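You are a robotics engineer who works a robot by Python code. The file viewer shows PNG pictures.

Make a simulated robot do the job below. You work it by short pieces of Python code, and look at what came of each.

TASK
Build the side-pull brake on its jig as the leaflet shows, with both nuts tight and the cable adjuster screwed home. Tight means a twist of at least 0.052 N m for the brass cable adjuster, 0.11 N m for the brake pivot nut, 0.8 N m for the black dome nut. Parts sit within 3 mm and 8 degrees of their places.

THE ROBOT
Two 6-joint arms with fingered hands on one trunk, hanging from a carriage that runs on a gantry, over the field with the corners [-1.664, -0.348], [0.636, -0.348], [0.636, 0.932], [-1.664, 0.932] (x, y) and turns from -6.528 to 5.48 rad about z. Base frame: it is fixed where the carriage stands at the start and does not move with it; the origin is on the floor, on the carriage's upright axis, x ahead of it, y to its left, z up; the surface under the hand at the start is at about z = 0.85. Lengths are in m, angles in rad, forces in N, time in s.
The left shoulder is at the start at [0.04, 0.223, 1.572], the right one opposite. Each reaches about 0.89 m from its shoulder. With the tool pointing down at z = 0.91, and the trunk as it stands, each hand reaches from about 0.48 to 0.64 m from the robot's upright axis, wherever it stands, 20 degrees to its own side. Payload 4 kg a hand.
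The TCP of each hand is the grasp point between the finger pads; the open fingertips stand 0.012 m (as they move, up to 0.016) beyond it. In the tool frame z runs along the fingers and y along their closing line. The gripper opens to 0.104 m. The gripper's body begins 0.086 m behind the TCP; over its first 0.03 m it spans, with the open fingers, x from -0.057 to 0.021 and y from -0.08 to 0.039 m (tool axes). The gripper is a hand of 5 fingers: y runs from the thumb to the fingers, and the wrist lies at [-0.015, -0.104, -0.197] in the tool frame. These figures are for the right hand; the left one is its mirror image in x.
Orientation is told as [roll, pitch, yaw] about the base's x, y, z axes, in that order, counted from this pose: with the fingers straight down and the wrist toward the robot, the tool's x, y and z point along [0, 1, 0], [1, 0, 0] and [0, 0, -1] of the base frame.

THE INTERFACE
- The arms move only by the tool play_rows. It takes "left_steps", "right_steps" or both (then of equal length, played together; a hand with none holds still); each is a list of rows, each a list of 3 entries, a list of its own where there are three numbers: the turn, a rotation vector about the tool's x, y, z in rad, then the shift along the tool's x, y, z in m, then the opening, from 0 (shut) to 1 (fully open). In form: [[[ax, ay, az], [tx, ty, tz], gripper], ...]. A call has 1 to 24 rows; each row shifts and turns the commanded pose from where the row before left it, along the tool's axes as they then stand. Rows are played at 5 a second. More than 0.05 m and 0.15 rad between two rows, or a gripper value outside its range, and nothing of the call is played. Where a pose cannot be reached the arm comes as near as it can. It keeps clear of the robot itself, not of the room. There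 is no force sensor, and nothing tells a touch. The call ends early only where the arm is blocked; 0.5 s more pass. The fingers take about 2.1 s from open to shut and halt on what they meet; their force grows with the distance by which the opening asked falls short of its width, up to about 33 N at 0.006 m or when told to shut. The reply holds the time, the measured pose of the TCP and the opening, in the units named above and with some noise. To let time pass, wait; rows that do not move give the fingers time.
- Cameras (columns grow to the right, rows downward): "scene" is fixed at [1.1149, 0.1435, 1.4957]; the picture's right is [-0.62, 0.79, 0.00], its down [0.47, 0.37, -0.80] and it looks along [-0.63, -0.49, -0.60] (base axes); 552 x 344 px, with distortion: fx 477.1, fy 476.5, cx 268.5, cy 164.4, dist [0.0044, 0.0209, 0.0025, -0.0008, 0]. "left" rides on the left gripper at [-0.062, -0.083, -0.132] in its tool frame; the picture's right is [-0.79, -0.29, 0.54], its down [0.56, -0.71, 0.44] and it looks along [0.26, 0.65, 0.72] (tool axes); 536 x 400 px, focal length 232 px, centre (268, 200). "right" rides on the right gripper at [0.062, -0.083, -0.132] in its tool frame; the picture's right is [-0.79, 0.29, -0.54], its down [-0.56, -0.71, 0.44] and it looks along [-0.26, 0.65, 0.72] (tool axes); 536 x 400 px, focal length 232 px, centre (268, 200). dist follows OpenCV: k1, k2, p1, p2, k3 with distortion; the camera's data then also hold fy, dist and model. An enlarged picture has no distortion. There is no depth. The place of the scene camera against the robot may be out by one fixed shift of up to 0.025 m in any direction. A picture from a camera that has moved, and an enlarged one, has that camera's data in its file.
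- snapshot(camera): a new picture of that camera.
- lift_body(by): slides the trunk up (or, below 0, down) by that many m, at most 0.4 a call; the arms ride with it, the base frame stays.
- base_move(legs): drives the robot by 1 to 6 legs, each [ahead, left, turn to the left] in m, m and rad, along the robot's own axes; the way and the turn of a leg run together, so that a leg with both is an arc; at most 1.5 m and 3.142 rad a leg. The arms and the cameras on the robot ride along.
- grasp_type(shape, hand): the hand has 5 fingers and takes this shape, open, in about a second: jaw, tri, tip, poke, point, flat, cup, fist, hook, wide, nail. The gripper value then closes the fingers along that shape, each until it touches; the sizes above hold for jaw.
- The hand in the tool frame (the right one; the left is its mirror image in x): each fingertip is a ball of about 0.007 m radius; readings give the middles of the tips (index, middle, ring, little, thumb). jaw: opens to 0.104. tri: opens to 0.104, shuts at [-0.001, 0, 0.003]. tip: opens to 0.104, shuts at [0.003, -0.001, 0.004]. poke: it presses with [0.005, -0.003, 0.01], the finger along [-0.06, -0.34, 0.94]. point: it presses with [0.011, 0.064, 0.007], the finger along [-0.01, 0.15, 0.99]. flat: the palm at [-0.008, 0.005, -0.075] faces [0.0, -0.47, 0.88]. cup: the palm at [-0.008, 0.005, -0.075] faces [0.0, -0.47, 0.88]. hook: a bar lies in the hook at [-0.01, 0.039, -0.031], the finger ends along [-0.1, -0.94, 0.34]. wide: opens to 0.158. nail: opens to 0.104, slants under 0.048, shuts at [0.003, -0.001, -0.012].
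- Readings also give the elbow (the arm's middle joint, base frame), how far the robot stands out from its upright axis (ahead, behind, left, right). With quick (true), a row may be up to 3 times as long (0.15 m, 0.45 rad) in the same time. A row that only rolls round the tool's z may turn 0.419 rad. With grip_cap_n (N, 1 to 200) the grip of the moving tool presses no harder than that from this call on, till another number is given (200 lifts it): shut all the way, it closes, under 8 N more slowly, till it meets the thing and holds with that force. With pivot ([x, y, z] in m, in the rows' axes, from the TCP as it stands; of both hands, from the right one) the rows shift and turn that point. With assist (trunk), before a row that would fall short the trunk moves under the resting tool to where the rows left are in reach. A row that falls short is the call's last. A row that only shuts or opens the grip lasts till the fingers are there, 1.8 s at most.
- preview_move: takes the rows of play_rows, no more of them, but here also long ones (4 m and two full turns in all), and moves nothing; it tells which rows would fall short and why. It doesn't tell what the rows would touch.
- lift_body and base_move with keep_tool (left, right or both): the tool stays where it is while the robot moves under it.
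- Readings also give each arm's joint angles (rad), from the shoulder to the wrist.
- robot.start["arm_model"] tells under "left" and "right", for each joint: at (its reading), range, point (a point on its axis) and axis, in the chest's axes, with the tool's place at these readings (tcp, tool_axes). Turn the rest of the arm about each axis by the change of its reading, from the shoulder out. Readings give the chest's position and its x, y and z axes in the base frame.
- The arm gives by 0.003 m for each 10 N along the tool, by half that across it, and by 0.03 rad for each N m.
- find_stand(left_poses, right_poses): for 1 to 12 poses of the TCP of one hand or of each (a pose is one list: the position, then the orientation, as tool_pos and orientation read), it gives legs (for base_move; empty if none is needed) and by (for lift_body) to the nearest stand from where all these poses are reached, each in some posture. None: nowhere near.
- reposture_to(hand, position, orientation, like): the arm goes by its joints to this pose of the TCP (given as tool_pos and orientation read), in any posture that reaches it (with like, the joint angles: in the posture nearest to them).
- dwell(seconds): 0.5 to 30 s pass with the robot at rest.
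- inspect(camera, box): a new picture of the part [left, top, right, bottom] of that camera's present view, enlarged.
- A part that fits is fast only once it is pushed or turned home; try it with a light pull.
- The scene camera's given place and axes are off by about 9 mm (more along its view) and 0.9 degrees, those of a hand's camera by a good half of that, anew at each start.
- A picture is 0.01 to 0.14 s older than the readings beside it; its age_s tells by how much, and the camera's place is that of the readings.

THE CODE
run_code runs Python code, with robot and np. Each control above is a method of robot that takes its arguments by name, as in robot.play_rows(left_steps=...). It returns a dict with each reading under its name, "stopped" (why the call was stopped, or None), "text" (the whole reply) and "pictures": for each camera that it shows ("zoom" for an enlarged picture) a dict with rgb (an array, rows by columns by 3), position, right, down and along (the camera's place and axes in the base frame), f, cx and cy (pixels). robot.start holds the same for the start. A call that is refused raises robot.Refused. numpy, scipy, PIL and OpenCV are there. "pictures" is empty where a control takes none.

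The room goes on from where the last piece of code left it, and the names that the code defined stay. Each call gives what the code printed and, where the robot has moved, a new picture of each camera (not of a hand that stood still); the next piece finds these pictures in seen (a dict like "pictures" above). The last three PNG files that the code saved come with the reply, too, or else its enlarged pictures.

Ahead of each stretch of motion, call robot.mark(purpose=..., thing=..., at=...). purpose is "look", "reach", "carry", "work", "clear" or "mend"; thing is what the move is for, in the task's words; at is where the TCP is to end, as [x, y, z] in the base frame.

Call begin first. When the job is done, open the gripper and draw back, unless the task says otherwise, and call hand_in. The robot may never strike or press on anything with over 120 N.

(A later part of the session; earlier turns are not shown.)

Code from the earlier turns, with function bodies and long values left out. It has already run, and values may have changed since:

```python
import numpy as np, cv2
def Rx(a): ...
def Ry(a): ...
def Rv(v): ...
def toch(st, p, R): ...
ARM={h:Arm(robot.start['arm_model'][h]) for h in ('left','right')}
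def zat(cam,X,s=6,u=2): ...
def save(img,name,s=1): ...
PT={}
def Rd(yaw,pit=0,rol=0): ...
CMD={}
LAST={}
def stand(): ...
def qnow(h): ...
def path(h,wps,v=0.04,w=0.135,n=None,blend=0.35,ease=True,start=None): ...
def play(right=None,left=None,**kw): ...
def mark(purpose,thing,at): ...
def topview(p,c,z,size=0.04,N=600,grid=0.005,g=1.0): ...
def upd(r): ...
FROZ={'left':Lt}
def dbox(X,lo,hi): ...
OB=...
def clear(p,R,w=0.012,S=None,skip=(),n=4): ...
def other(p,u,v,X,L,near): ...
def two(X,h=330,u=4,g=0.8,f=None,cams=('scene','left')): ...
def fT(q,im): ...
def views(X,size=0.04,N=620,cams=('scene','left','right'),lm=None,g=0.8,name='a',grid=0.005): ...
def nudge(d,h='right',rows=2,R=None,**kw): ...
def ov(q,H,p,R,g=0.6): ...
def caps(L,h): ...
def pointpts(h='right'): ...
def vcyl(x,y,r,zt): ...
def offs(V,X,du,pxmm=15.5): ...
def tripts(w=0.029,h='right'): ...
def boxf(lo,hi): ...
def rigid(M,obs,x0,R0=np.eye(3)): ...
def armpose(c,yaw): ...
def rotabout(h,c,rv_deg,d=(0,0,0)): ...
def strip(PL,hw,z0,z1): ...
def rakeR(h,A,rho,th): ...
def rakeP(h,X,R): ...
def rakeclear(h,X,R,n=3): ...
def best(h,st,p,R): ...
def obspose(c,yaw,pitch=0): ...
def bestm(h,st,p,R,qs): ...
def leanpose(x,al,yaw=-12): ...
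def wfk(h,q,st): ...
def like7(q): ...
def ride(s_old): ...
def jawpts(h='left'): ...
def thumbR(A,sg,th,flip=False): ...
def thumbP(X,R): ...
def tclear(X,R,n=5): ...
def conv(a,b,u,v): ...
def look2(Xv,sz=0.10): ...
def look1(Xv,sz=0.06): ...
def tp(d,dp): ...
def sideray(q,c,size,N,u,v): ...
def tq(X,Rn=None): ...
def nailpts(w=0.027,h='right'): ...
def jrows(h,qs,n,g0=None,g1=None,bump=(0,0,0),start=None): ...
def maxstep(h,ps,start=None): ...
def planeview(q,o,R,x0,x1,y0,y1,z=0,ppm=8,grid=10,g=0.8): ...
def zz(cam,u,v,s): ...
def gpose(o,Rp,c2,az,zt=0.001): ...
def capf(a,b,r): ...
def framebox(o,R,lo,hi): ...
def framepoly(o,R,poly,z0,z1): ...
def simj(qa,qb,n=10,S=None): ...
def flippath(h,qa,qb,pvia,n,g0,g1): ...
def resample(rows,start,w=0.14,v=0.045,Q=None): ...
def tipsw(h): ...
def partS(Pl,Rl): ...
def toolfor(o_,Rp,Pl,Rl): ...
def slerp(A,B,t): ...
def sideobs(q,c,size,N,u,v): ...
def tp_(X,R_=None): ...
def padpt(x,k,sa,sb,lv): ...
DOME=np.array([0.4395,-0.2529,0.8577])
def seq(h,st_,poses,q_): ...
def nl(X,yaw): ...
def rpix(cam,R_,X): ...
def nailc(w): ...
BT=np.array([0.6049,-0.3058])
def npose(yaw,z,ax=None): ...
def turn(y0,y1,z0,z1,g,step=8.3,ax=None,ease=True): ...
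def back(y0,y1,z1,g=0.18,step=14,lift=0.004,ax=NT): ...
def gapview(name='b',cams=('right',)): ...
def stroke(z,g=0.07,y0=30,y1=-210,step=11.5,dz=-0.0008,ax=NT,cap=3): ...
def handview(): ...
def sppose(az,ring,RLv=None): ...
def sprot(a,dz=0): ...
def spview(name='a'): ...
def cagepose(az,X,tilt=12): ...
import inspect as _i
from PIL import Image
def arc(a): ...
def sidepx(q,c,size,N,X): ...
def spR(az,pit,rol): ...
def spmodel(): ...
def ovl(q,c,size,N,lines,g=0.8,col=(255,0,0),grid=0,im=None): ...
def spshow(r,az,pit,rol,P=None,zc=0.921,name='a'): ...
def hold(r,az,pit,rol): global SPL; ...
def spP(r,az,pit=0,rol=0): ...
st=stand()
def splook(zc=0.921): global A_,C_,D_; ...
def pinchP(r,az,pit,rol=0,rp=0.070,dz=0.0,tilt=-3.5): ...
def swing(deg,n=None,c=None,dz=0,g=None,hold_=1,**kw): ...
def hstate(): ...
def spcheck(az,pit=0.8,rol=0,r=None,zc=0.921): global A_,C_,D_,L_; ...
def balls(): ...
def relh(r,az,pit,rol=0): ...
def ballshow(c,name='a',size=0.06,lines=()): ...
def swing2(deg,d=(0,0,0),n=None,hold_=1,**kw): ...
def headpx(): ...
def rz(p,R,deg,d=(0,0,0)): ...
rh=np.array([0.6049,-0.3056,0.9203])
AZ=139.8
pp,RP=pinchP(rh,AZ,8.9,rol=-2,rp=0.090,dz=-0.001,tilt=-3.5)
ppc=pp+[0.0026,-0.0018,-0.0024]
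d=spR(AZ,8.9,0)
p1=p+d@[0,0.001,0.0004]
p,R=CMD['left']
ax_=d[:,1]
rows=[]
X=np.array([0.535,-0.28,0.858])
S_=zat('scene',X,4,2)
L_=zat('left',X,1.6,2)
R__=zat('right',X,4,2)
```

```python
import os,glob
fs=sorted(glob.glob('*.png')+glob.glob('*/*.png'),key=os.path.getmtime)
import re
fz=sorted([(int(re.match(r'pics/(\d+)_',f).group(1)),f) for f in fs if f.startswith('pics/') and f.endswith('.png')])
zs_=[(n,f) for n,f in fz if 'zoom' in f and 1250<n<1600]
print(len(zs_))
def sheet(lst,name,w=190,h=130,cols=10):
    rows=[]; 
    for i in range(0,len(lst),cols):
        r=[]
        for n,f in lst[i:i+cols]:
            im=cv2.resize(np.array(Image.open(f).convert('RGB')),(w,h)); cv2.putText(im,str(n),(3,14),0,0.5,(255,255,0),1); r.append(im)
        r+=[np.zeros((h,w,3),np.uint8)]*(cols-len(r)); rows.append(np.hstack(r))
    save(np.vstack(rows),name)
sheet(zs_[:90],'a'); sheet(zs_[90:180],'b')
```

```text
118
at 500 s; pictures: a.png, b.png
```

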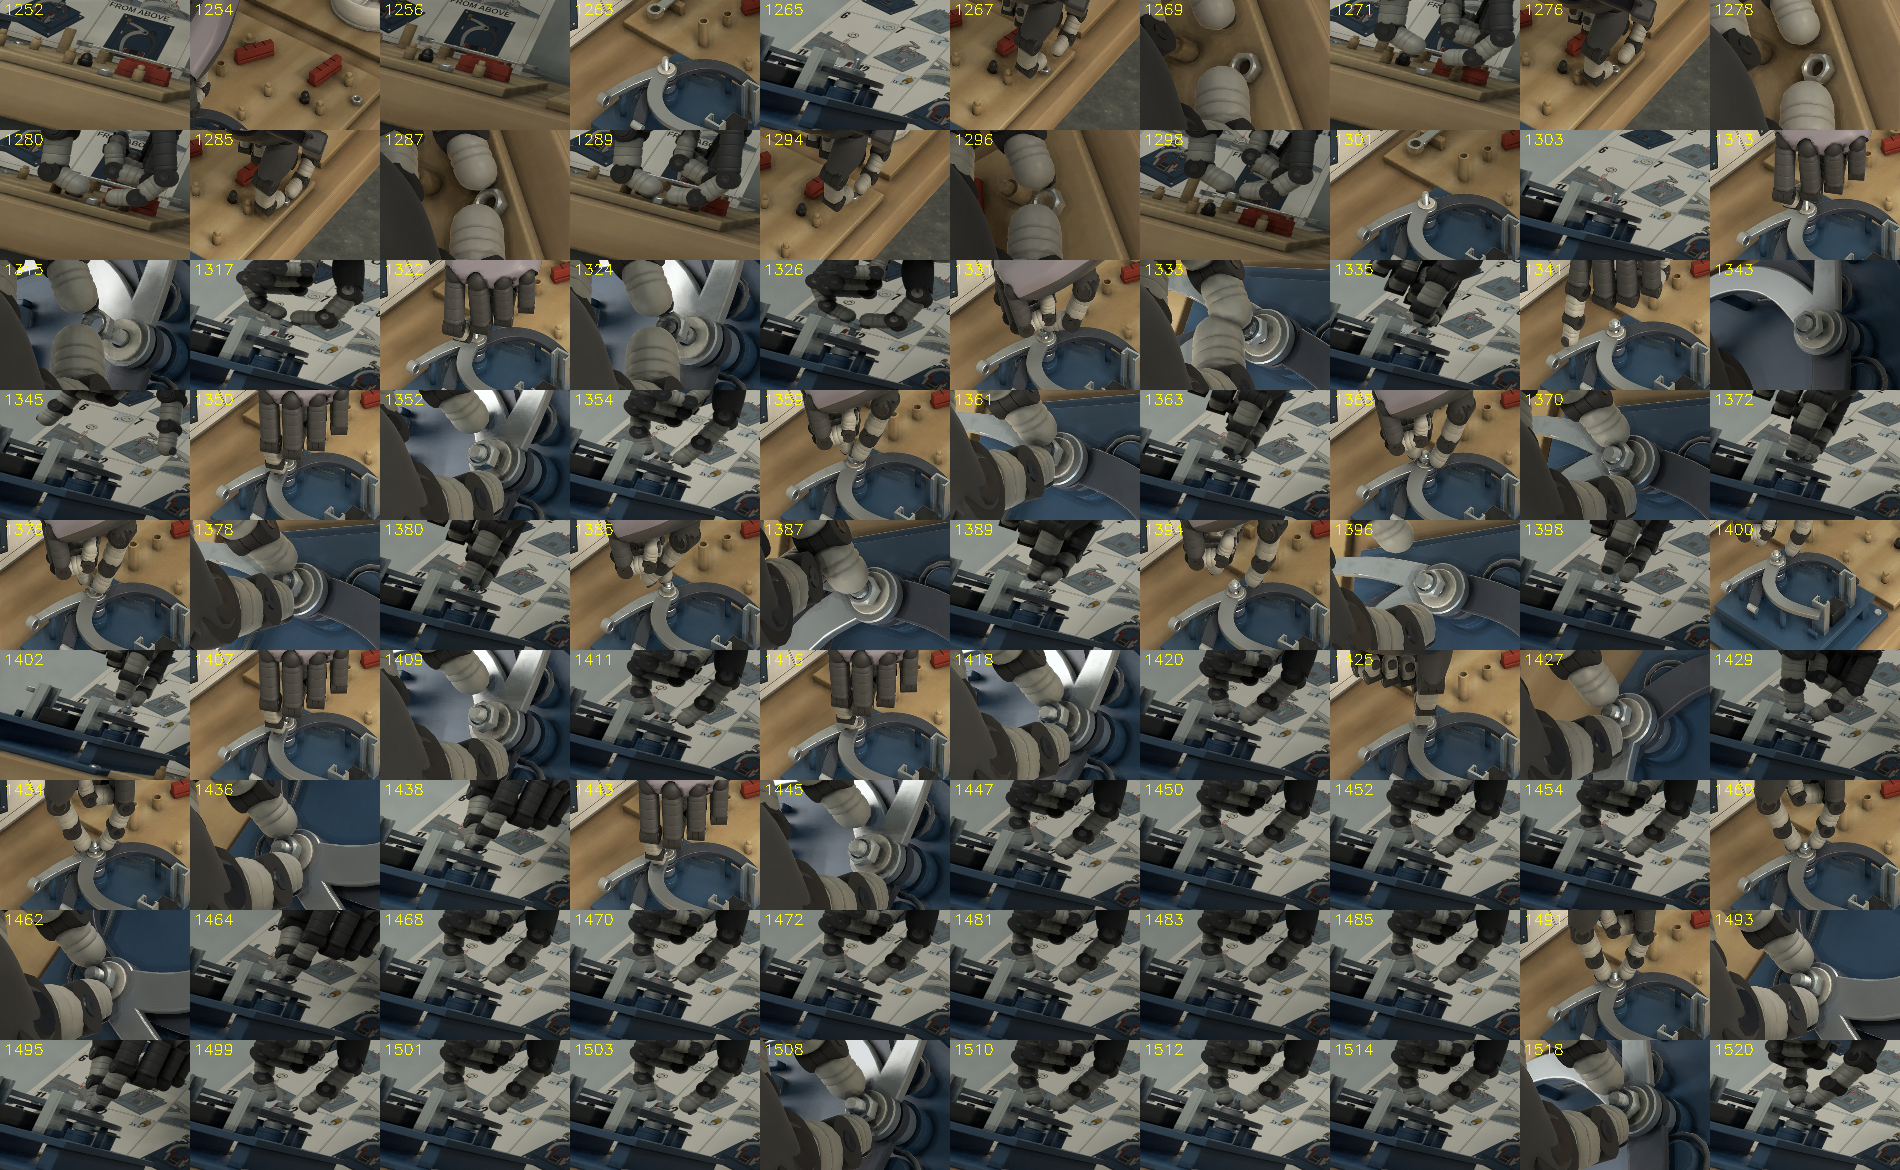

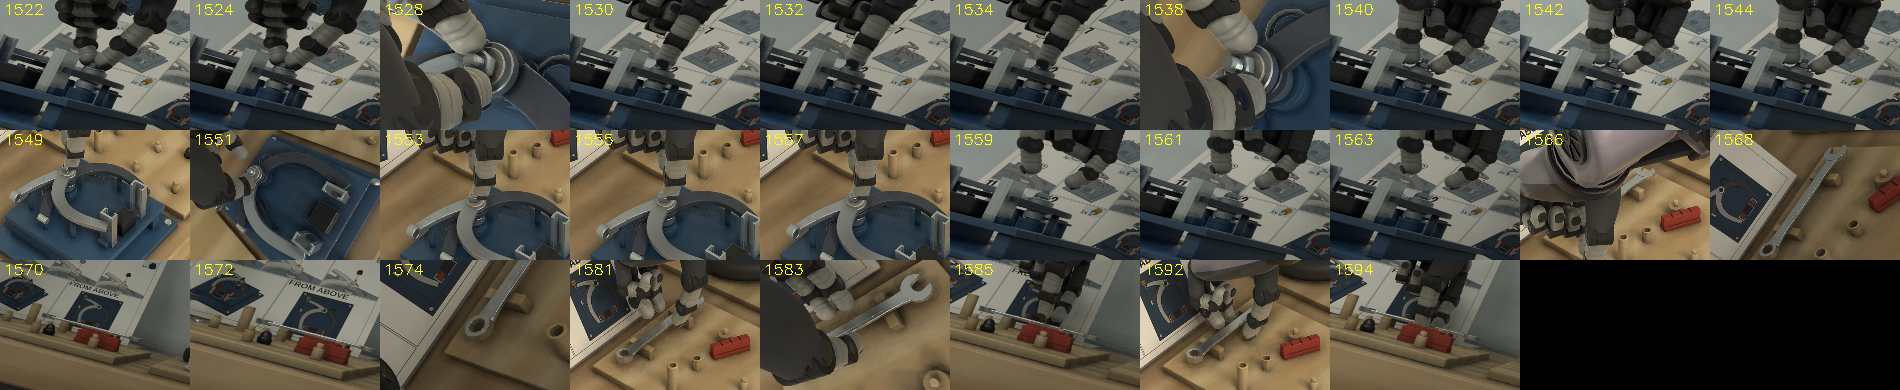

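```python
def big(n,box,k=3):
    im=np.array(Image.open(f'pics/{n}_zoom.png').convert('RGB'))[box[1]:box[3],box[0]:box[2]]
    return (255*(cv2.resize(im,None,fx=k,fy=k,interpolation=cv2.INTER_CUBIC)/255.)**0.65).astype(np.uint8)
save(np.vstack([np.hstack([big(1317,(130,70,450,260)),big(1326,(130,70,450,260))]),np.hstack([big(1298,(110,70,430,260)),big(1289,(110,120,430,310))])]),'a')
save(np.hstack([big(1296,(120,50,420,350)),big(1315,(120,50,420,350))]),'b')
```

```text
at 500 s; pictures: a.png, b.png
```

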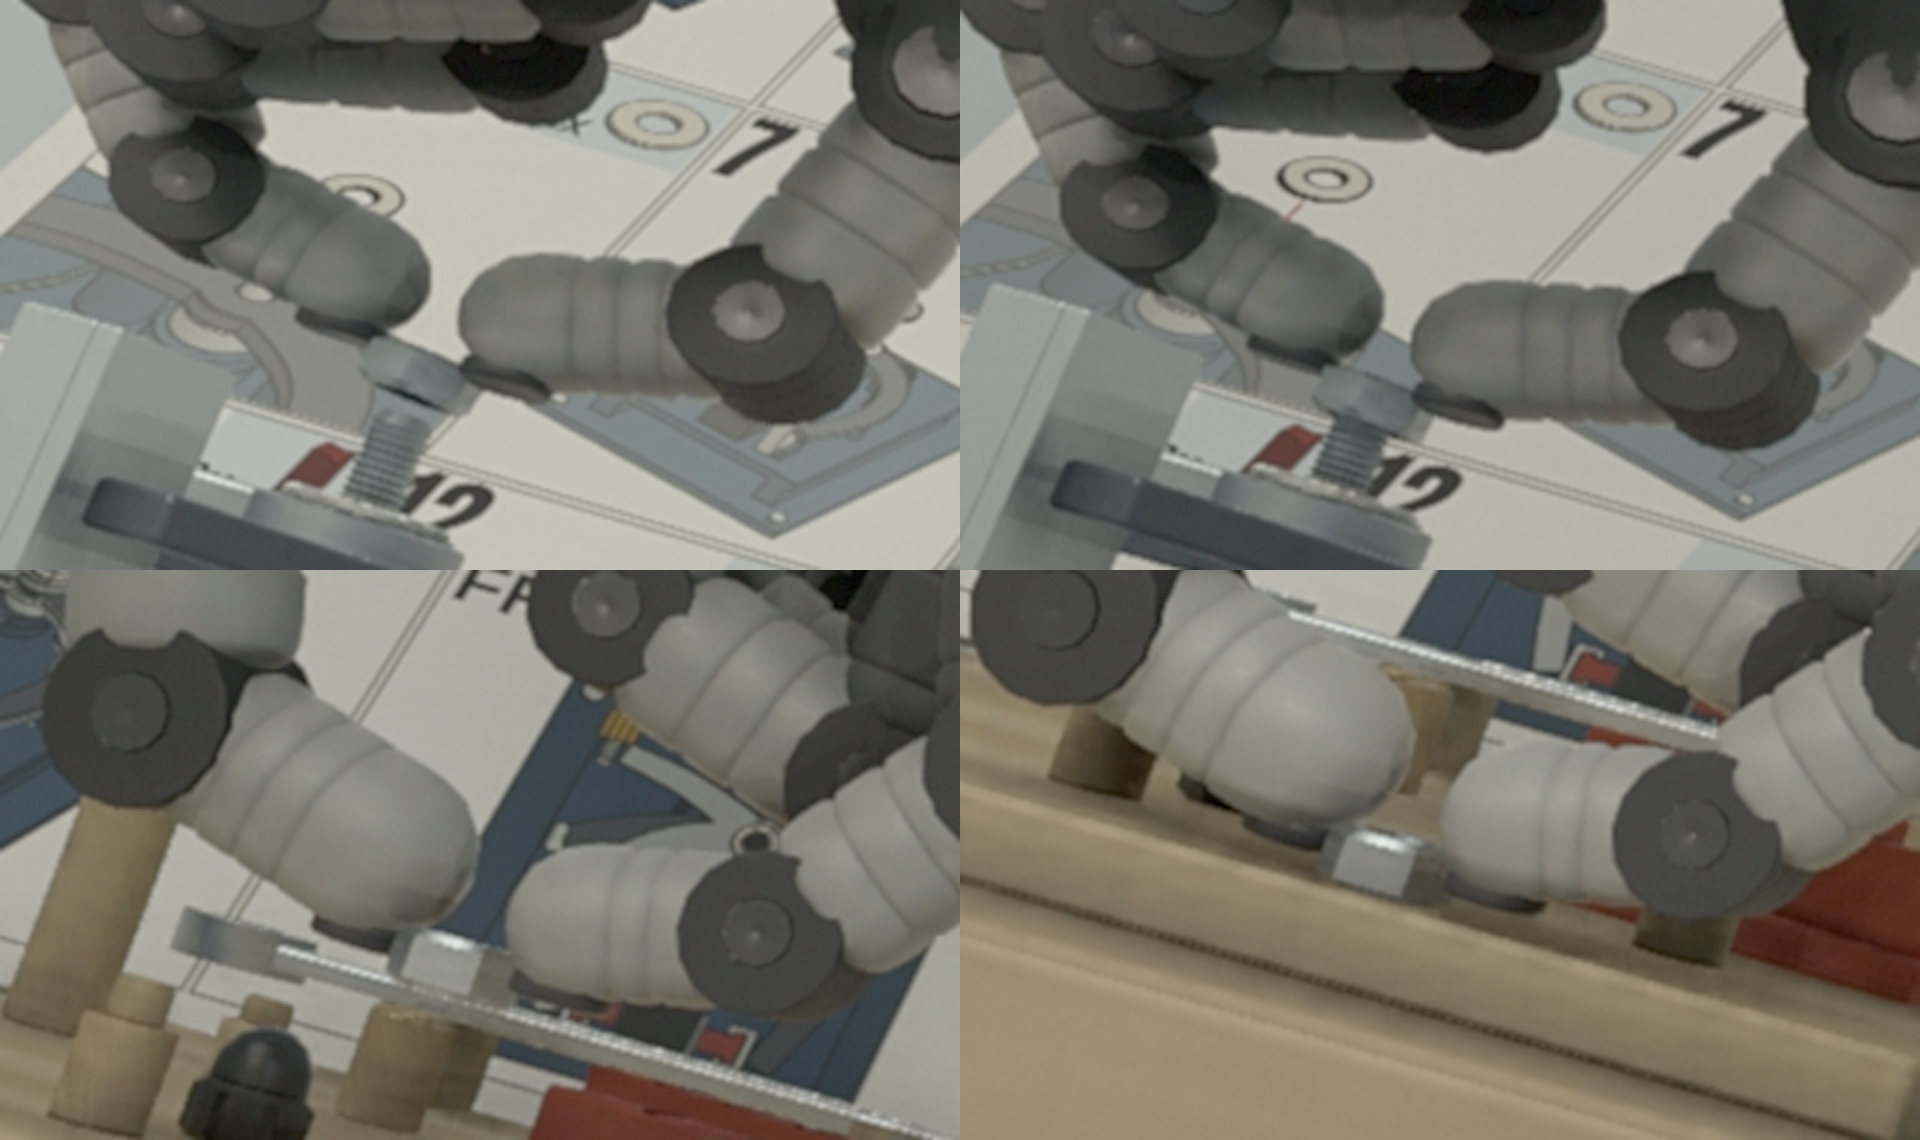

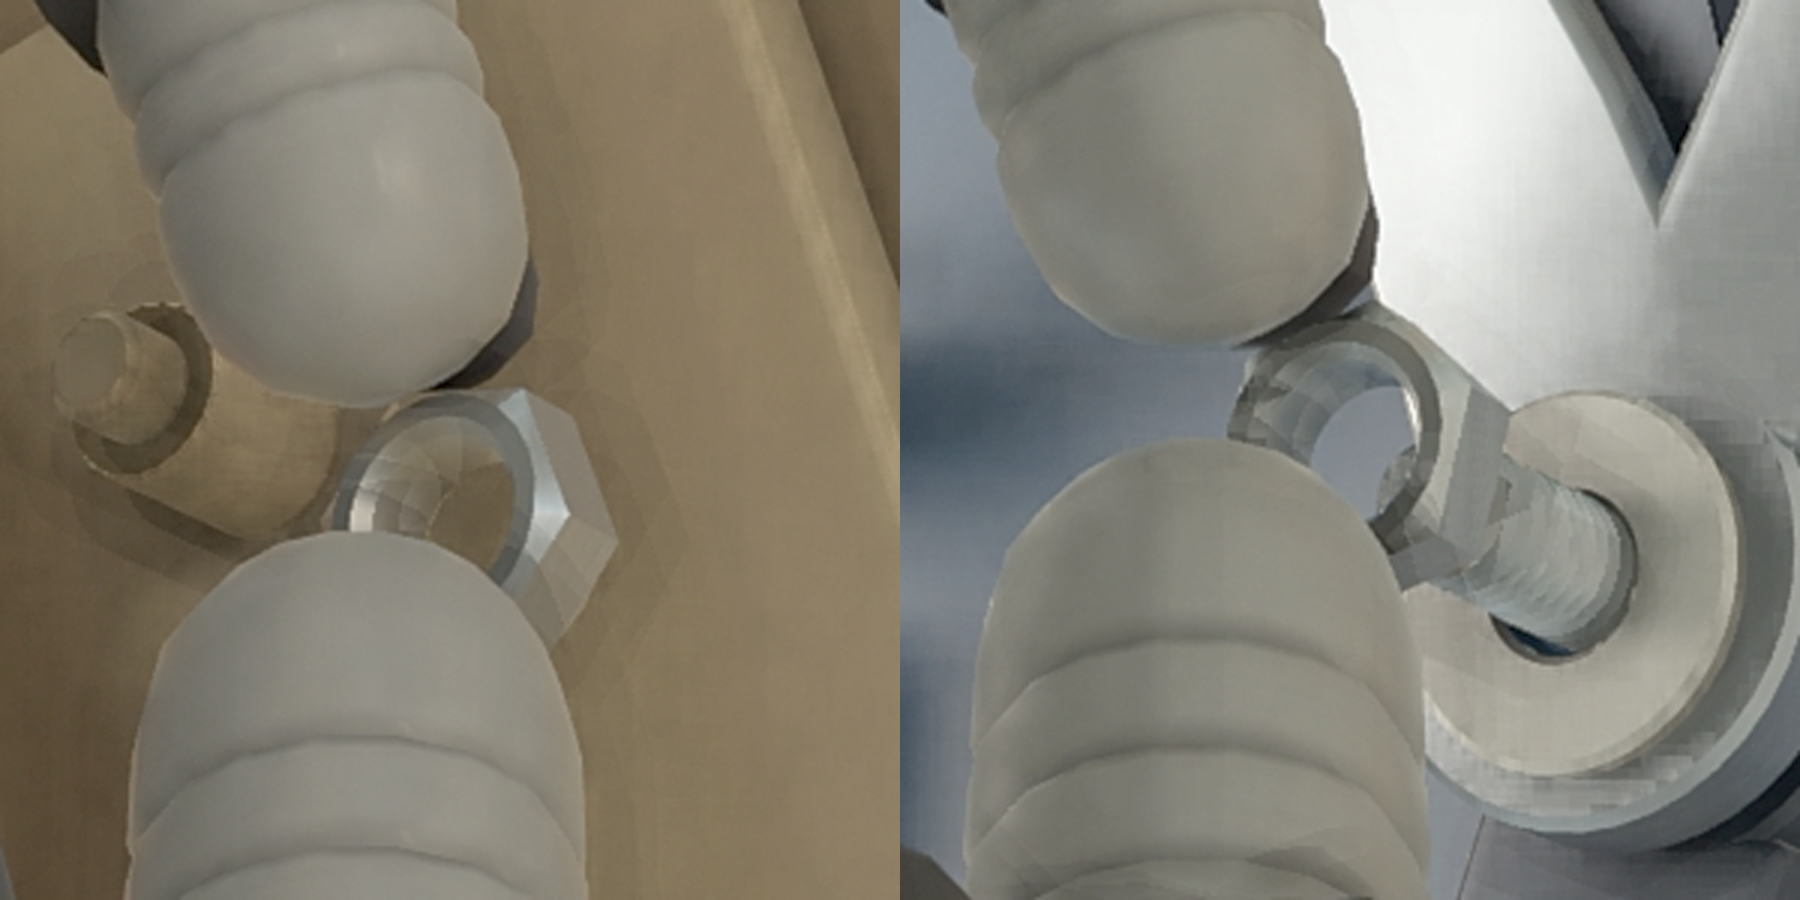

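```python
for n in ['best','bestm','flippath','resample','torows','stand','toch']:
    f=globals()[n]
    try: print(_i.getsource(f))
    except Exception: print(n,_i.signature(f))
A=ARM['left']; print(type(A),[k for k in dir(A) if not k.startswith('_')]); print([ (j['range']) for j in robot.start['arm_model']['left']['joints']] if 'joints' in robot.start['arm_model']['left'] else robot.start['arm_model']['left'])
print(st,qnow('left'))
```

```text
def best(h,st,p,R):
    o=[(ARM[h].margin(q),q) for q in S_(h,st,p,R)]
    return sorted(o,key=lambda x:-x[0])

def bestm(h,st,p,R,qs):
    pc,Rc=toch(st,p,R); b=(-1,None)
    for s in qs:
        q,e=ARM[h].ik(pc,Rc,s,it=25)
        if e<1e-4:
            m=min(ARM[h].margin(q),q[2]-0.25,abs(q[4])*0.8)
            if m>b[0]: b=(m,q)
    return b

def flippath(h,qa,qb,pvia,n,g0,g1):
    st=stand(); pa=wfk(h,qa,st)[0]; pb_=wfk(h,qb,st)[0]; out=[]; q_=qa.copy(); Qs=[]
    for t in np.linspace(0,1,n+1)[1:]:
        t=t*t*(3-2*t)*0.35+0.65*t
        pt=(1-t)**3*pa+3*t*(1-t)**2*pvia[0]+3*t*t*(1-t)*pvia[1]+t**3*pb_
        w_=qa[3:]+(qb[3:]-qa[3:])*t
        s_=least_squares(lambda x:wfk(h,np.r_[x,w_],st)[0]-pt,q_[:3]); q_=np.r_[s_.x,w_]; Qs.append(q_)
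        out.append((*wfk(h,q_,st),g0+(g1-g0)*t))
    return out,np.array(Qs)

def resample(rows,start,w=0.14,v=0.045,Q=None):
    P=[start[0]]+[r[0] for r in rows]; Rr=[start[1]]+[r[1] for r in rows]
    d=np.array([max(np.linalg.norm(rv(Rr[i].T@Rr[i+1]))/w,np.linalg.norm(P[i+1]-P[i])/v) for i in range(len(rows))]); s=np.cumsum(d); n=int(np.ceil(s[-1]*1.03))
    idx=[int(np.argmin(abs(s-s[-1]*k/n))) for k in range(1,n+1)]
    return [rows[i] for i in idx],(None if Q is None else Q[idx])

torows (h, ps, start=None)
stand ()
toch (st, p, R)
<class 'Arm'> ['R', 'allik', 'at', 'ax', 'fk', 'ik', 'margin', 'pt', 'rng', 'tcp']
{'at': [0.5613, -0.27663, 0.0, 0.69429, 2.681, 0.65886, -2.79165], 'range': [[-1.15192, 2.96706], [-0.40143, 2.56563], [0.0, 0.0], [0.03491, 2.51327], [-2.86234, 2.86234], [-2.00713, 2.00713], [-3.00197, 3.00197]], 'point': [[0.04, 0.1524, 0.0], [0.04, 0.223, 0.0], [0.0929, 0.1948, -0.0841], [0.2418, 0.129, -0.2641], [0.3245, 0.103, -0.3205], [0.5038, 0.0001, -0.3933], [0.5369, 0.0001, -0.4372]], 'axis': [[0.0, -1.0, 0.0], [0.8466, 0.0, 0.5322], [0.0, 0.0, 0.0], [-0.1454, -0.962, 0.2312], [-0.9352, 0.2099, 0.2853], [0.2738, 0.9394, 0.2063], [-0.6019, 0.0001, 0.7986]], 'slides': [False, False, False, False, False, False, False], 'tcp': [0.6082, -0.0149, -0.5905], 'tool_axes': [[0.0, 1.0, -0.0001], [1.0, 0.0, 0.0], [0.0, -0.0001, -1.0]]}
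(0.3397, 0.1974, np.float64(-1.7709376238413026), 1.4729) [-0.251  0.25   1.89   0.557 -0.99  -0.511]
at 500 s; pictures: none, as the robot has not moved
```

```python
st=stand()
def clampR(az,pit=0,rol=0):   # thumb on top, index toward the ring
    return spR(az,pit,rol)@np.array([[1,0,0],[0,0,1],[0,-1,0.]])
print(clampR(180))
for az in (230,205,180,155,90,45,0):
    R_=clampR(az,-3); p_=np.r_[BT,0.9205]+spR(az,-3,0)[:,0]*0.114
    o=best('left',st,p_,R_)
    print(az,[(round(m,2),qq.round(2).tolist()) for m,qq in o[:4]],clear(p_,R_,S=tripts(0.003,'left'),skip=('spanner',),n=2))
for tl in (0,10,-10):
    R_=Rd(0)@Rx(np.radians(tl)); p_=np.array([0.527,-0.188,0.863])
    print('pick',tl,[(round(m,2),qq.round(2).tolist()) for m,qq in best('left',st,p_,R_)[:4]])
```

```text
[[-1.  0. -0.]
 [ 0.  0. -1.]
 [ 0. -1.  0.]]
Traceback (most recent call last):
  File "code329", line 7, in <module>
    o=best('left',st,p_,R_)
  File "code130", line 3, in best
    o=[(ARM[h].margin(q),q) for q in S_(h,st,p,R)]
                                     ~~^^^^^^^^^^
TypeError: 'dict' object is not callable
at 500 s; pictures: none, as the robot has not moved
```

```python
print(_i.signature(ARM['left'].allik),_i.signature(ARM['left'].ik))
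_rng=np.random.default_rng(1)
def best(h,st_,p,R,n=40):
    pc,Rc=toch(st_,p,R); o=[]; lo,hi=np.array(ARM[h].rng).T
    for k in range(n):
        s=lo+(hi-lo)*_rng.uniform(0.1,0.9,6); s[:3]=[_rng.uniform(-0.6,1.0),_rng.uniform(-0.1,1.0),_rng.uniform(0.8,2.2)] if h=='left' else s[:3]
        q,e=ARM[h].ik(pc,Rc,s,it=40)
        if e<1e-4 and not any(np.abs(q-x[1]).max()<0.02 for x in o): o.append((ARM[h].margin(q),q))
    return sorted(o,key=lambda x:-x[0])
for az in (230,205,180,155,90,45,0):
    R_=clampR(az,-3); p_=np.r_[BT,0.9205]+spR(az,-3,0)[:,0]*0.114
    o=best('left',st,p_,R_)
    print(az,[(round(m,2),qq.round(2).tolist()) for m,qq in o[:4]],clear(p_,R_,S=tripts(0.003,'left'),skip=('spanner',),n=2))
for tl in (0,10,-10):
    R_=Rd(0)@Rx(np.radians(tl)); p_=np.array([0.527,-0.188,0.863])
    print('pick',tl,[(round(m,2),qq.round(2).tolist()) for m,qq in best('left',st,p_,R_)[:4]])
```

```text
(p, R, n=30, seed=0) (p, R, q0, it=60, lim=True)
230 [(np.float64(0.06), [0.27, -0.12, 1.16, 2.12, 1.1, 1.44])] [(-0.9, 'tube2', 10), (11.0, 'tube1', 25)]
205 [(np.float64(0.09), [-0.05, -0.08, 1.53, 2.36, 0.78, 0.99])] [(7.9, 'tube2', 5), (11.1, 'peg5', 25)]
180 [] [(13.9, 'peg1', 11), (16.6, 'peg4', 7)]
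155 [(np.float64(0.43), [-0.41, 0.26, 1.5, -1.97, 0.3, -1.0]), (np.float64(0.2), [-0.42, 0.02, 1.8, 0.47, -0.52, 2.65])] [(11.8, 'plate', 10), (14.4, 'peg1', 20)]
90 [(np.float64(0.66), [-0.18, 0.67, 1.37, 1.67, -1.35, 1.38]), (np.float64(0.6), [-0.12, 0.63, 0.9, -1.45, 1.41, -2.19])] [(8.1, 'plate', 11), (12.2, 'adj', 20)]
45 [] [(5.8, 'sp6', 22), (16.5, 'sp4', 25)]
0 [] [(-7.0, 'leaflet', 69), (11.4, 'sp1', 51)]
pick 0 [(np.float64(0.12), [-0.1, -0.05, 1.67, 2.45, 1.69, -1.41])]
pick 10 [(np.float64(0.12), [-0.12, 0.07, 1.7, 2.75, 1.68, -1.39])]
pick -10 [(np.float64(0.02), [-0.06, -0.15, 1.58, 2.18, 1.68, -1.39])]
at 500 s; pictures: none, as the robot has not moved
```

```python
def best(h,st_,p,R,n=60):
    pc,Rc=toch(st_,p,R); o=[]
    sols=list(ARM[h].allik(pc,Rc,n=n))
    for q4 in (-2.4,-1.6,-0.8,0,0.8,1.6,2.4):
        for q5 in (-1.2,-0.4,0.4,1.2):
            for q6 in (-2.3,0,2.3):
                q,e=ARM[h].ik(pc,Rc,np.array([0,0.1 if h=='left' else -0.1,1.5,q4,q5,q6]),it=30)
                if e<1e-4: sols.append(q)
    for q in sols:
        if not any(np.abs(q-x[1]).max()<0.02 for x in o): o.append((round(float(ARM[h].margin(q)),2),np.array(q)))
    return sorted(o,key=lambda x:-x[0])
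fmt=lambda o:[(m,qq.round(2).tolist()) for m,qq in o[:4]]
for az in (230,215,200,190,180,170,155,135,110,90,70,45):
    R_=clampR(az,-3); p_=np.r_[BT,0.9205]+spR(az,-3,0)[:,0]*0.114
    print(az,fmt(best('left',st,p_,R_,20)),clear(p_,R_,S=tripts(0.003,'left'),skip=('spanner',),n=2))
for tl in (0,10,-10):
    R_=Rd(0)@Rx(np.radians(tl)); p_=np.array([0.527,-0.188,0.863])
    print('pick',tl,fmt(best('left',st,p_,R_,20)))
```

```text
230 [(0.06, [0.27, -0.12, 1.16, 2.12, 1.1, 1.44])] [(-0.9, 'tube2', 10), (11.0, 'tube1', 25)]
215 [(0.06, [0.07, -0.11, 1.41, 2.23, 0.91, 1.18])] [(-2.1, 'tube2', 7), (14.9, 'tube1', 22)]
200 [(0.12, [-0.1, -0.06, 1.58, 2.45, 0.72, 0.89])] [(12.3, 'peg5', 24), (12.9, 'tube2', 3)]
190 [(0.19, [-0.19, 0.02, 1.64, 2.67, 0.6, 0.68])] [(14.1, 'peg4', 7), (17.3, 'peg1', 12)]
180 [] [(13.9, 'peg1', 11), (16.6, 'peg4', 7)]
170 [] [(12.7, 'peg1', 23), (25.7, 'boards', 25)]
155 [(0.43, [-0.41, 0.26, 1.5, -1.97, 0.3, -1.0]), (0.2, [-0.42, 0.02, 1.8, 0.47, -0.52, 2.65])] [(11.8, 'plate', 10), (14.4, 'peg1', 20)]
135 [(0.57, [-0.44, 0.39, 1.43, -1.47, 0.57, -1.59]), (0.51, [-0.47, 0.34, 1.83, 1.06, -0.64, 2.22])] [(4.5, 'plate', 7), (9.0, 'rails', 7)]
110 [(0.76, [-0.39, 0.63, 1.65, 1.61, -0.94, 1.69]), (0.74, [-0.34, 0.57, 1.21, -1.32, 1.01, -1.93])] [(8.4, 'darkarm', 1), (10.6, 'holderR', 1)]
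90 [(0.66, [-0.18, 0.67, 1.37, 1.67, -1.35, 1.38]), (0.6, [-0.12, 0.63, 0.9, -1.45, 1.41, -2.19])] [(8.1, 'plate', 11), (12.2, 'adj', 20)]
70 [(0.29, [0.27, 0.63, 0.41, -1.85, 1.72, -2.59]), (0.24, [0.18, 0.6, 0.94, 1.4, -1.77, 1.02])] [(3.2, 'plate', 7), (7.0, 'rails', 7)]
45 [] [(5.8, 'sp6', 22), (16.5, 'sp4', 25)]
pick 0 [(0.12, [-0.1, -0.05, 1.67, 2.45, 1.69, -1.41])]
pick 10 [(0.12, [-0.12, 0.07, 1.7, 2.75, 1.68, -1.39])]
pick -10 [(0.02, [-0.06, -0.15, 1.58, 2.18, 1.68, -1.39])]
at 500 s; pictures: none, as the robot has not moved
```

```python
for dz in (0,0.06,0.12,-0.06):
  for dy in (0,0.06):
    s2=(st[0],st[1]+dy,st[2],st[3]+dz)
    R_=Rd(0)@Rx(np.radians(4)); p_=np.array([0.527,-0.188,0.863])
    o=[]
    for sd in ([0,0.1,1.5,-0.7,-1.6,1.7],[0,0.1,1.5,2.4,1.6,-1.4]):
        q,e=ARM['left'].ik(*toch(s2,p_,R_),np.array(sd),it=60); o.append((round(ARM['left'].margin(q),2) if e<1e-4 else -1,q.round(2).tolist()))
    print(dz,dy,o)
def rollR(az,pit,rol): return spR(az,pit,rol)
def gapshow(r,az,pit,rol,name='a'):
    Rm=spR(az,pit,rol); t=np.linspace(0,2*np.pi,49)
    L=spmodel()+[np.c_[124+10.5*np.cos(t),10.5*np.sin(t),z+0*t]*0.001 for z in (-2.75,2.75)]
    L=[np.array(r)+l@Rm.T for l in L]; ims=[]
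    for cam,X_,s in (('scene',np.array(r),0.05),('scene',np.array(r)+Rm[:,0]*0.12,0.05),('left',np.array(r)+Rm[:,0]*0.11,0.06),('right',np.array(r)+Rm[:,0]*0.11,0.06)):
        ims.append(ovl(zat(cam,X_,6 if cam!='left' else 3,2),X_,s,640,L,g=0.65))
    save(np.vstack([np.hstack(ims[:2]),np.hstack(ims[2:])]),name)
gapshow((0.5275,-0.351,0.8588),90,-0.7,57)
```

```text
0 0 [(-1, [-0.09, -0.18, 1.41, -0.82, -1.5, 1.9]), (np.float64(0.17), [-0.1, -0.0, 1.69, 2.57, 1.69, -1.41])]
0 0.06 [(-1, [0.09, -0.18, 1.23, -0.76, -1.51, 1.93]), (np.float64(0.2), [0.07, 0.03, 1.5, 2.6, 1.68, -1.4])]
0.06 0 [(-1, [-0.03, -0.18, 1.15, -0.8, -1.35, 2.05]), (np.float64(0.17), [-0.05, -0.0, 1.43, 2.57, 1.52, -1.3])]
0.06 0.06 [(np.float64(0.0), [0.15, -0.17, 0.94, -0.75, -1.34, 2.08]), (np.float64(0.2), [0.13, 0.02, 1.23, 2.6, 1.49, -1.29])]
0.12 0 [(-1, [0.08, -0.18, 0.8, -0.81, -1.18, 2.24]), (np.float64(0.17), [0.05, -0.0, 1.11, 2.56, 1.33, -1.18])]
0.12 0.06 [(np.float64(0.03), [0.31, -0.14, 0.49, -0.79, -1.12, 2.3]), (np.float64(0.19), [0.26, 0.02, 0.82, 2.56, 1.27, -1.15])]
-0.06 0 [(-1, [-0.1, -0.18, 1.62, -0.87, -1.63, 1.76]), (np.float64(0.16), [-0.12, -0.01, 1.9, 2.54, 1.85, -1.52])]
-0.06 0.06 [(-1, [0.07, -0.18, 1.45, -0.79, -1.65, 1.79]), (np.float64(0.16), [0.05, 0.03, 1.72, 2.58, 1.85, -1.51])]
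at 500 s; pictures: a.png
```

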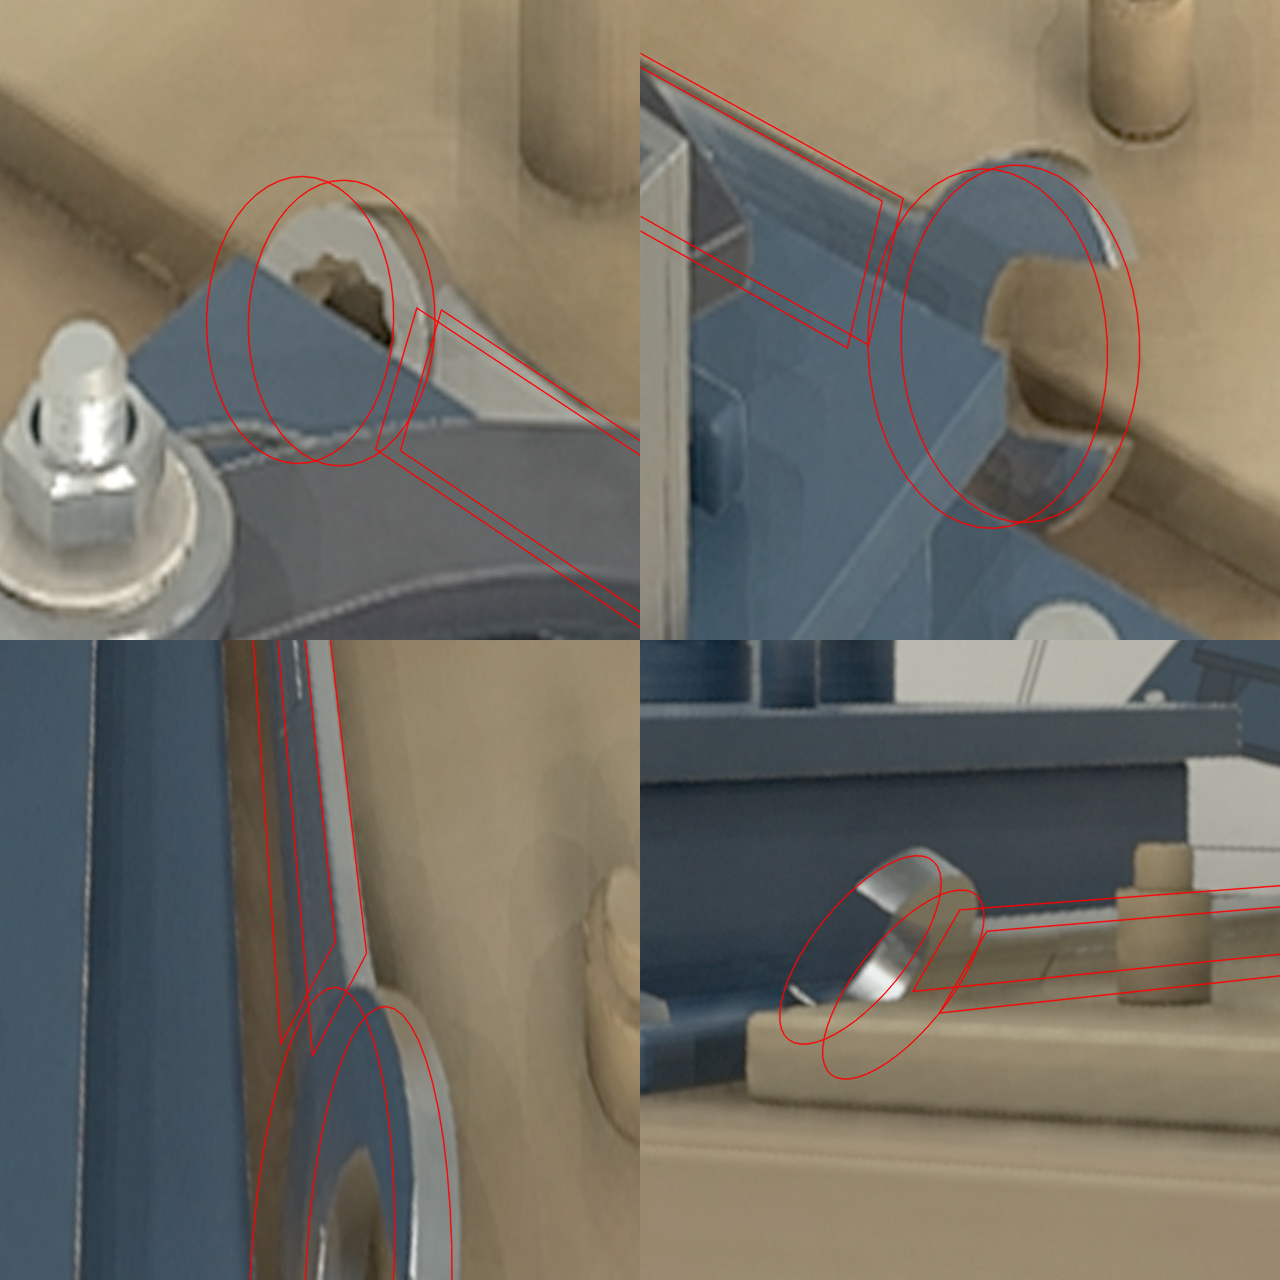

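```python
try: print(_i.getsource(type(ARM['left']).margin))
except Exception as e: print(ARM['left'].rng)
for yaw in (0,-5,-10):
  for tl in (4,10,15,20,25):
    R_=Rd(yaw)@Rx(np.radians(tl)); p_=np.array([0.529,-0.185,0.863])
    q,e=ARM['left'].ik(*toch(st,p_,R_),np.array([0,0.1,1.5,-0.7,-1.6,1.7]),it=60)
    print(yaw,tl,round(ARM['left'].margin(q),2) if e<1e-4 else -1,q.round(2))
for dx in (-0.04,-0.08):
  for tl in (-10,0,10):
    s2=(st[0]+dx,st[1],st[2],st[3]); R_=Rd(0)@Rx(np.radians(tl)); p_=np.array([0.529,-0.185,0.863])
    q,e=ARM['left'].ik(*toch(s2,p_,R_),np.array([0,0.1,1.5,-0.7,-1.6,1.7]),it=60)
    print('dx',dx,tl,round(ARM['left'].margin(q),2) if e<1e-4 else -1,q.round(2))
```

```text
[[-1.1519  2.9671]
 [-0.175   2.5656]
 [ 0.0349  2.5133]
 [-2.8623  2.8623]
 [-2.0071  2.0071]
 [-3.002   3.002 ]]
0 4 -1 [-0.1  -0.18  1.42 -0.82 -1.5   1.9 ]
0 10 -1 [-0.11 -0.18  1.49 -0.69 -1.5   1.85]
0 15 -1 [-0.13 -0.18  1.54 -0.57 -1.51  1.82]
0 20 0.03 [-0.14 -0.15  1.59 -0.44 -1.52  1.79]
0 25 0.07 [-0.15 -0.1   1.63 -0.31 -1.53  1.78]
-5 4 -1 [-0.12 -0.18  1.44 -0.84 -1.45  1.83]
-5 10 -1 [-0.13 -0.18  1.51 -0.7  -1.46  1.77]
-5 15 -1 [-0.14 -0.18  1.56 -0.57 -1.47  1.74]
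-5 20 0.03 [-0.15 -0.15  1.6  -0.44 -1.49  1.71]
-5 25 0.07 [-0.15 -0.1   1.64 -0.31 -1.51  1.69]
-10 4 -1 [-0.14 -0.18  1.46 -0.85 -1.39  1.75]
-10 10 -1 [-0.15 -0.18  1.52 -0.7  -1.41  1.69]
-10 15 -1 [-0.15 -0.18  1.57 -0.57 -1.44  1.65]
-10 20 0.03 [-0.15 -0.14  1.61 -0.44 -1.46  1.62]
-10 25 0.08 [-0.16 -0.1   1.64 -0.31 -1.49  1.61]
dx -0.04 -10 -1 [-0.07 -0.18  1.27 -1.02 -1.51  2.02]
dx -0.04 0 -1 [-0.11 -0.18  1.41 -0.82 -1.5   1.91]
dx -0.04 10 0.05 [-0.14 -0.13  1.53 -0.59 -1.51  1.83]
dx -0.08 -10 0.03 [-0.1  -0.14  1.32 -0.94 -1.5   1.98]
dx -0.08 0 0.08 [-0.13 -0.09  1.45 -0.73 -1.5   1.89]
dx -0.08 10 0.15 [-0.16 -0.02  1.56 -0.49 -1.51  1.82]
at 500 s; pictures: none, as the robot has not moved
```

```python
def mg(s2,p_,R_,sd):
    q,e=ARM['left'].ik(*toch(s2,p_,R_),np.array(sd,float),it=50); return (min(ARM['left'].margin(q),q[2]-0.3) if e<1e-4 else -1),q
def chain(s2,poses,sd):
    m=[];q=np.array(sd,float)
    for p_,R_ in poses:
        a,q=mg(s2,p_,R_,q); m.append(a)
    return m,q
TASKS={'push':([(np.array([0.472,y,0.885]),Rd(0)@Rx(np.radians(13))) for y in (-0.37,-0.32)],[0,0.1,1.5,-0.7,-1.5,1.7]),
 'pick':([(np.array([0.529,-0.185,0.863]),Rd(0)@Rx(np.radians(t))) for t in (0,-10)],[0,0.1,1.5,-0.7,-1.6,1.7]),
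 'use':([(np.r_[BT,0.9205]+spR(az,-4,0)[:,0]*0.114,clampR(az,-4)) for az in (155,140,120,100,85,70)],[-0.4,0.1,1.8,0.5,-0.5,2.6]),
 'turn':([(np.r_[BT,0.935],Rd(y)) for y in (30,0,-40,-80,-120,-160,-210)],[0,0.1,1.5,-0.7,-1.4,2.2]),
 'dome':([(np.r_[DOME[:2],0.861],Rd(y)) for y in (-190,-130,-70)],[0,0.1,1.5,0.7,-1.4,-1.2]),
 'padS':([(np.array([0.626,-0.228,0.95]),Rd(-90)@Ry(np.radians(s*65))) for s in (1,-1)],[0,0.1,1.5,0,-1.2,0.3]),
 'padD':([(np.array([0.585,-0.228,0.95]),Rd(-90)@Ry(np.radians(s*40))) for s in (1,-1)],[0,0.1,1.5,0,-1.2,0.3]),
 'blocks':([(np.array([0.42,-0.408,0.873]),Rd(y)@Rx(np.radians(t))) for y,t in ((-90,0),(-90,20))],[0,0.1,1.5,0,-1.2,0.3])}
print((Rd(-90)@Ry(np.radians(65)))[:,2])
for dx,dy,dth,dz in ((0,0,0,0),(-0.09,0,0,0),(-0.12,0,0,0),(-0.12,0,0,-0.05),(-0.06,0,-8,0),(-0.09,0,-8,-0.04),(-0.15,-0.02,0,-0.05),(-0.12,0,-14,-0.03)):
    s2=(st[0]+dx,st[1]+dy,st[2]+np.radians(dth),st[3]+dz)
    print((dx,dy,dth,dz),{k:np.round(chain(s2,*v)[0],2).tolist() for k,v in TASKS.items()})
```

```text
[ 0.9063  0.     -0.4226]
(0, 0, 0, 0) {'push': [0.01, -1.0], 'pick': [-1, -1], 'use': [0.2, 0.44, 0.71, 0.85, 0.53, 0.23], 'turn': [0.11, 0.13, 0.18, 0.34, 0.58, 0.68, 0.14], 'dome': [0.22, 0.09, -1.0], 'padS': [0.04, 0.47], 'padD': [-1.0, 0.63], 'blocks': [0.01, 0.05]}
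(-0.09, 0, 0, 0) {'push': [0.16, 0.14], 'pick': [0.1, 0.05], 'use': [0.31, 0.63, 0.69, 0.75, 0.39, -1.0], 'turn': [0.15, 0.33, 0.42, 0.62, 0.84, 0.75, 0.16], 'dome': [0.42, 0.34, 0.06], 'padS': [0.25, 0.35], 'padD': [0.22, 0.62], 'blocks': [0.17, 0.19]}
(-0.12, 0, 0, 0) {'push': [0.21, 0.2], 'pick': [0.18, 0.12], 'use': [0.33, 0.61, 0.7, 0.69, 0.31, -1.0], 'turn': [0.17, 0.4, 0.5, 0.7, 0.89, 0.75, 0.17], 'dome': [0.48, 0.43, 0.13], 'padS': [0.32, 0.37], 'padD': [0.32, 0.62], 'blocks': [0.23, 0.25]}
(-0.12, 0, 0, -0.05) {'push': [0.22, 0.2], 'pick': [0.18, 0.11], 'use': [0.06, 0.5, 0.56, 0.79, 0.38, -1.0], 'turn': [0.02, 0.26, 0.55, 0.67, 0.74, 0.76, 0.07], 'dome': [0.4, 0.47, 0.12], 'padS': [0.33, -1.0], 'padD': [0.34, 0.26], 'blocks': [0.23, 0.25]}
(-0.06, 0, -8, 0) {'push': [0.23, 0.21], 'pick': [0.13, 0.08], 'use': [0.02, 0.48, 0.5, 0.66, 0.6, 0.25], 'turn': [0.05, 0.28, 0.51, 0.72, 0.72, 0.93, 0.27], 'dome': [0.52, 0.39, 0.09], 'padS': [0.27, -1.0], 'padD': [0.26, -1.0], 'blocks': [0.24, 0.28]}
(-0.09, 0, -8, -0.04) {'push': [0.3, 0.27], 'pick': [0.21, 0.14], 'use': [-1.0, 0.34, 0.3, 0.5, 0.62, 0.23], 'turn': [-1.0, 0.19, 0.6, 0.62, 0.55, 0.83, 0.25], 'dome': [0.56, 0.52, 0.16], 'padS': [0.36, 0.56], 'padD': [0.38, -1.0], 'blocks': [0.31, 0.35]}
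(-0.15, -0.02, 0, -0.05) {'push': [0.27, 0.26], 'pick': [0.25, 0.18], 'use': [0.03, 0.41, 0.47, 0.7, 0.35, -1.0], 'turn': [0.01, 0.26, 0.66, 0.66, 0.74, 0.82, 0.08], 'dome': [0.43, 0.58, 0.2], 'padS': [0.42, -1.0], 'padD': [0.46, -1.0], 'blocks': [0.3, 0.31]}
(-0.12, 0, -14, -0.03) {'push': [0.33, 0.28], 'pick': [0.33, 0.3], 'use': [-1, -1, -1, -1, -1, -1], 'turn': [-1.0, 0.23, 0.63, 0.29, -1.0, -1.0, -1.0], 'dome': [0.78, 0.62, 0.35], 'padS': [0.51, -1.0], 'padD': [0.5, -1.0], 'blocks': [0.5, 0.53]}
at 500 s; pictures: none, as the robot has not moved
```

```python
LM=['topFR','topBR','rivFR','brdFL','peg1','peg2','peg4','peg5','pinD','adjtop','topFL']
PT['BOLTn']=np.r_[BT,0.9274]
OLD={k:zat('right',PT[k],6,2) for k in ('topFR','peg1','peg2','adjtop','BOLTn')}
st0=stand(); FROZ0=FROZ['right']
th=st0[2]; dxy=np.array([-0.095,0.0]); ah=dxy@[np.cos(th),np.sin(th)]; lf=dxy@[-np.sin(th),np.cos(th)]
pl=CMD['left'][0].copy()
mark('mend','spanner',pl+[-0.095,0,0])
r=upd(robot.base_move(legs=[[float(ah),float(lf),0.0]])); print(r['text'][:600])
st=stand(); print(st0,st)
print(CMD['left'][0],LAST['left_tool_pos'],LAST['right_tool_pos'])
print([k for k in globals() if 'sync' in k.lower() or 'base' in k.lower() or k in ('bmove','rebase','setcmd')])
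```

```text
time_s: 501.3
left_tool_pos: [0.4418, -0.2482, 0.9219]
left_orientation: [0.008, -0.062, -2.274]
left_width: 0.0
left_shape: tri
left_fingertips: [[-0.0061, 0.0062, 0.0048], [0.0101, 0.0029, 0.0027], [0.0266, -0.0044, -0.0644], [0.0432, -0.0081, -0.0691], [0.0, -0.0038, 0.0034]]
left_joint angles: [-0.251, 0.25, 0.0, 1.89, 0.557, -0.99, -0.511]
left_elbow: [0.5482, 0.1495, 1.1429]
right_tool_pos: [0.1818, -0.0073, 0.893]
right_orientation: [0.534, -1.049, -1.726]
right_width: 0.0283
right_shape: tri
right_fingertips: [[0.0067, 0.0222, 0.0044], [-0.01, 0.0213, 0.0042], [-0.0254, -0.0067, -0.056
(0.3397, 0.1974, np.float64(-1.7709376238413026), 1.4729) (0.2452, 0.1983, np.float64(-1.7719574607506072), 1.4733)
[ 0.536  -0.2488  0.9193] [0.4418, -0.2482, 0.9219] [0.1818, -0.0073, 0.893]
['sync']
at 501 s; pictures: scene, right, left, 2056_zoom.png, 2058_zoom.png, 2060_zoom.png
```

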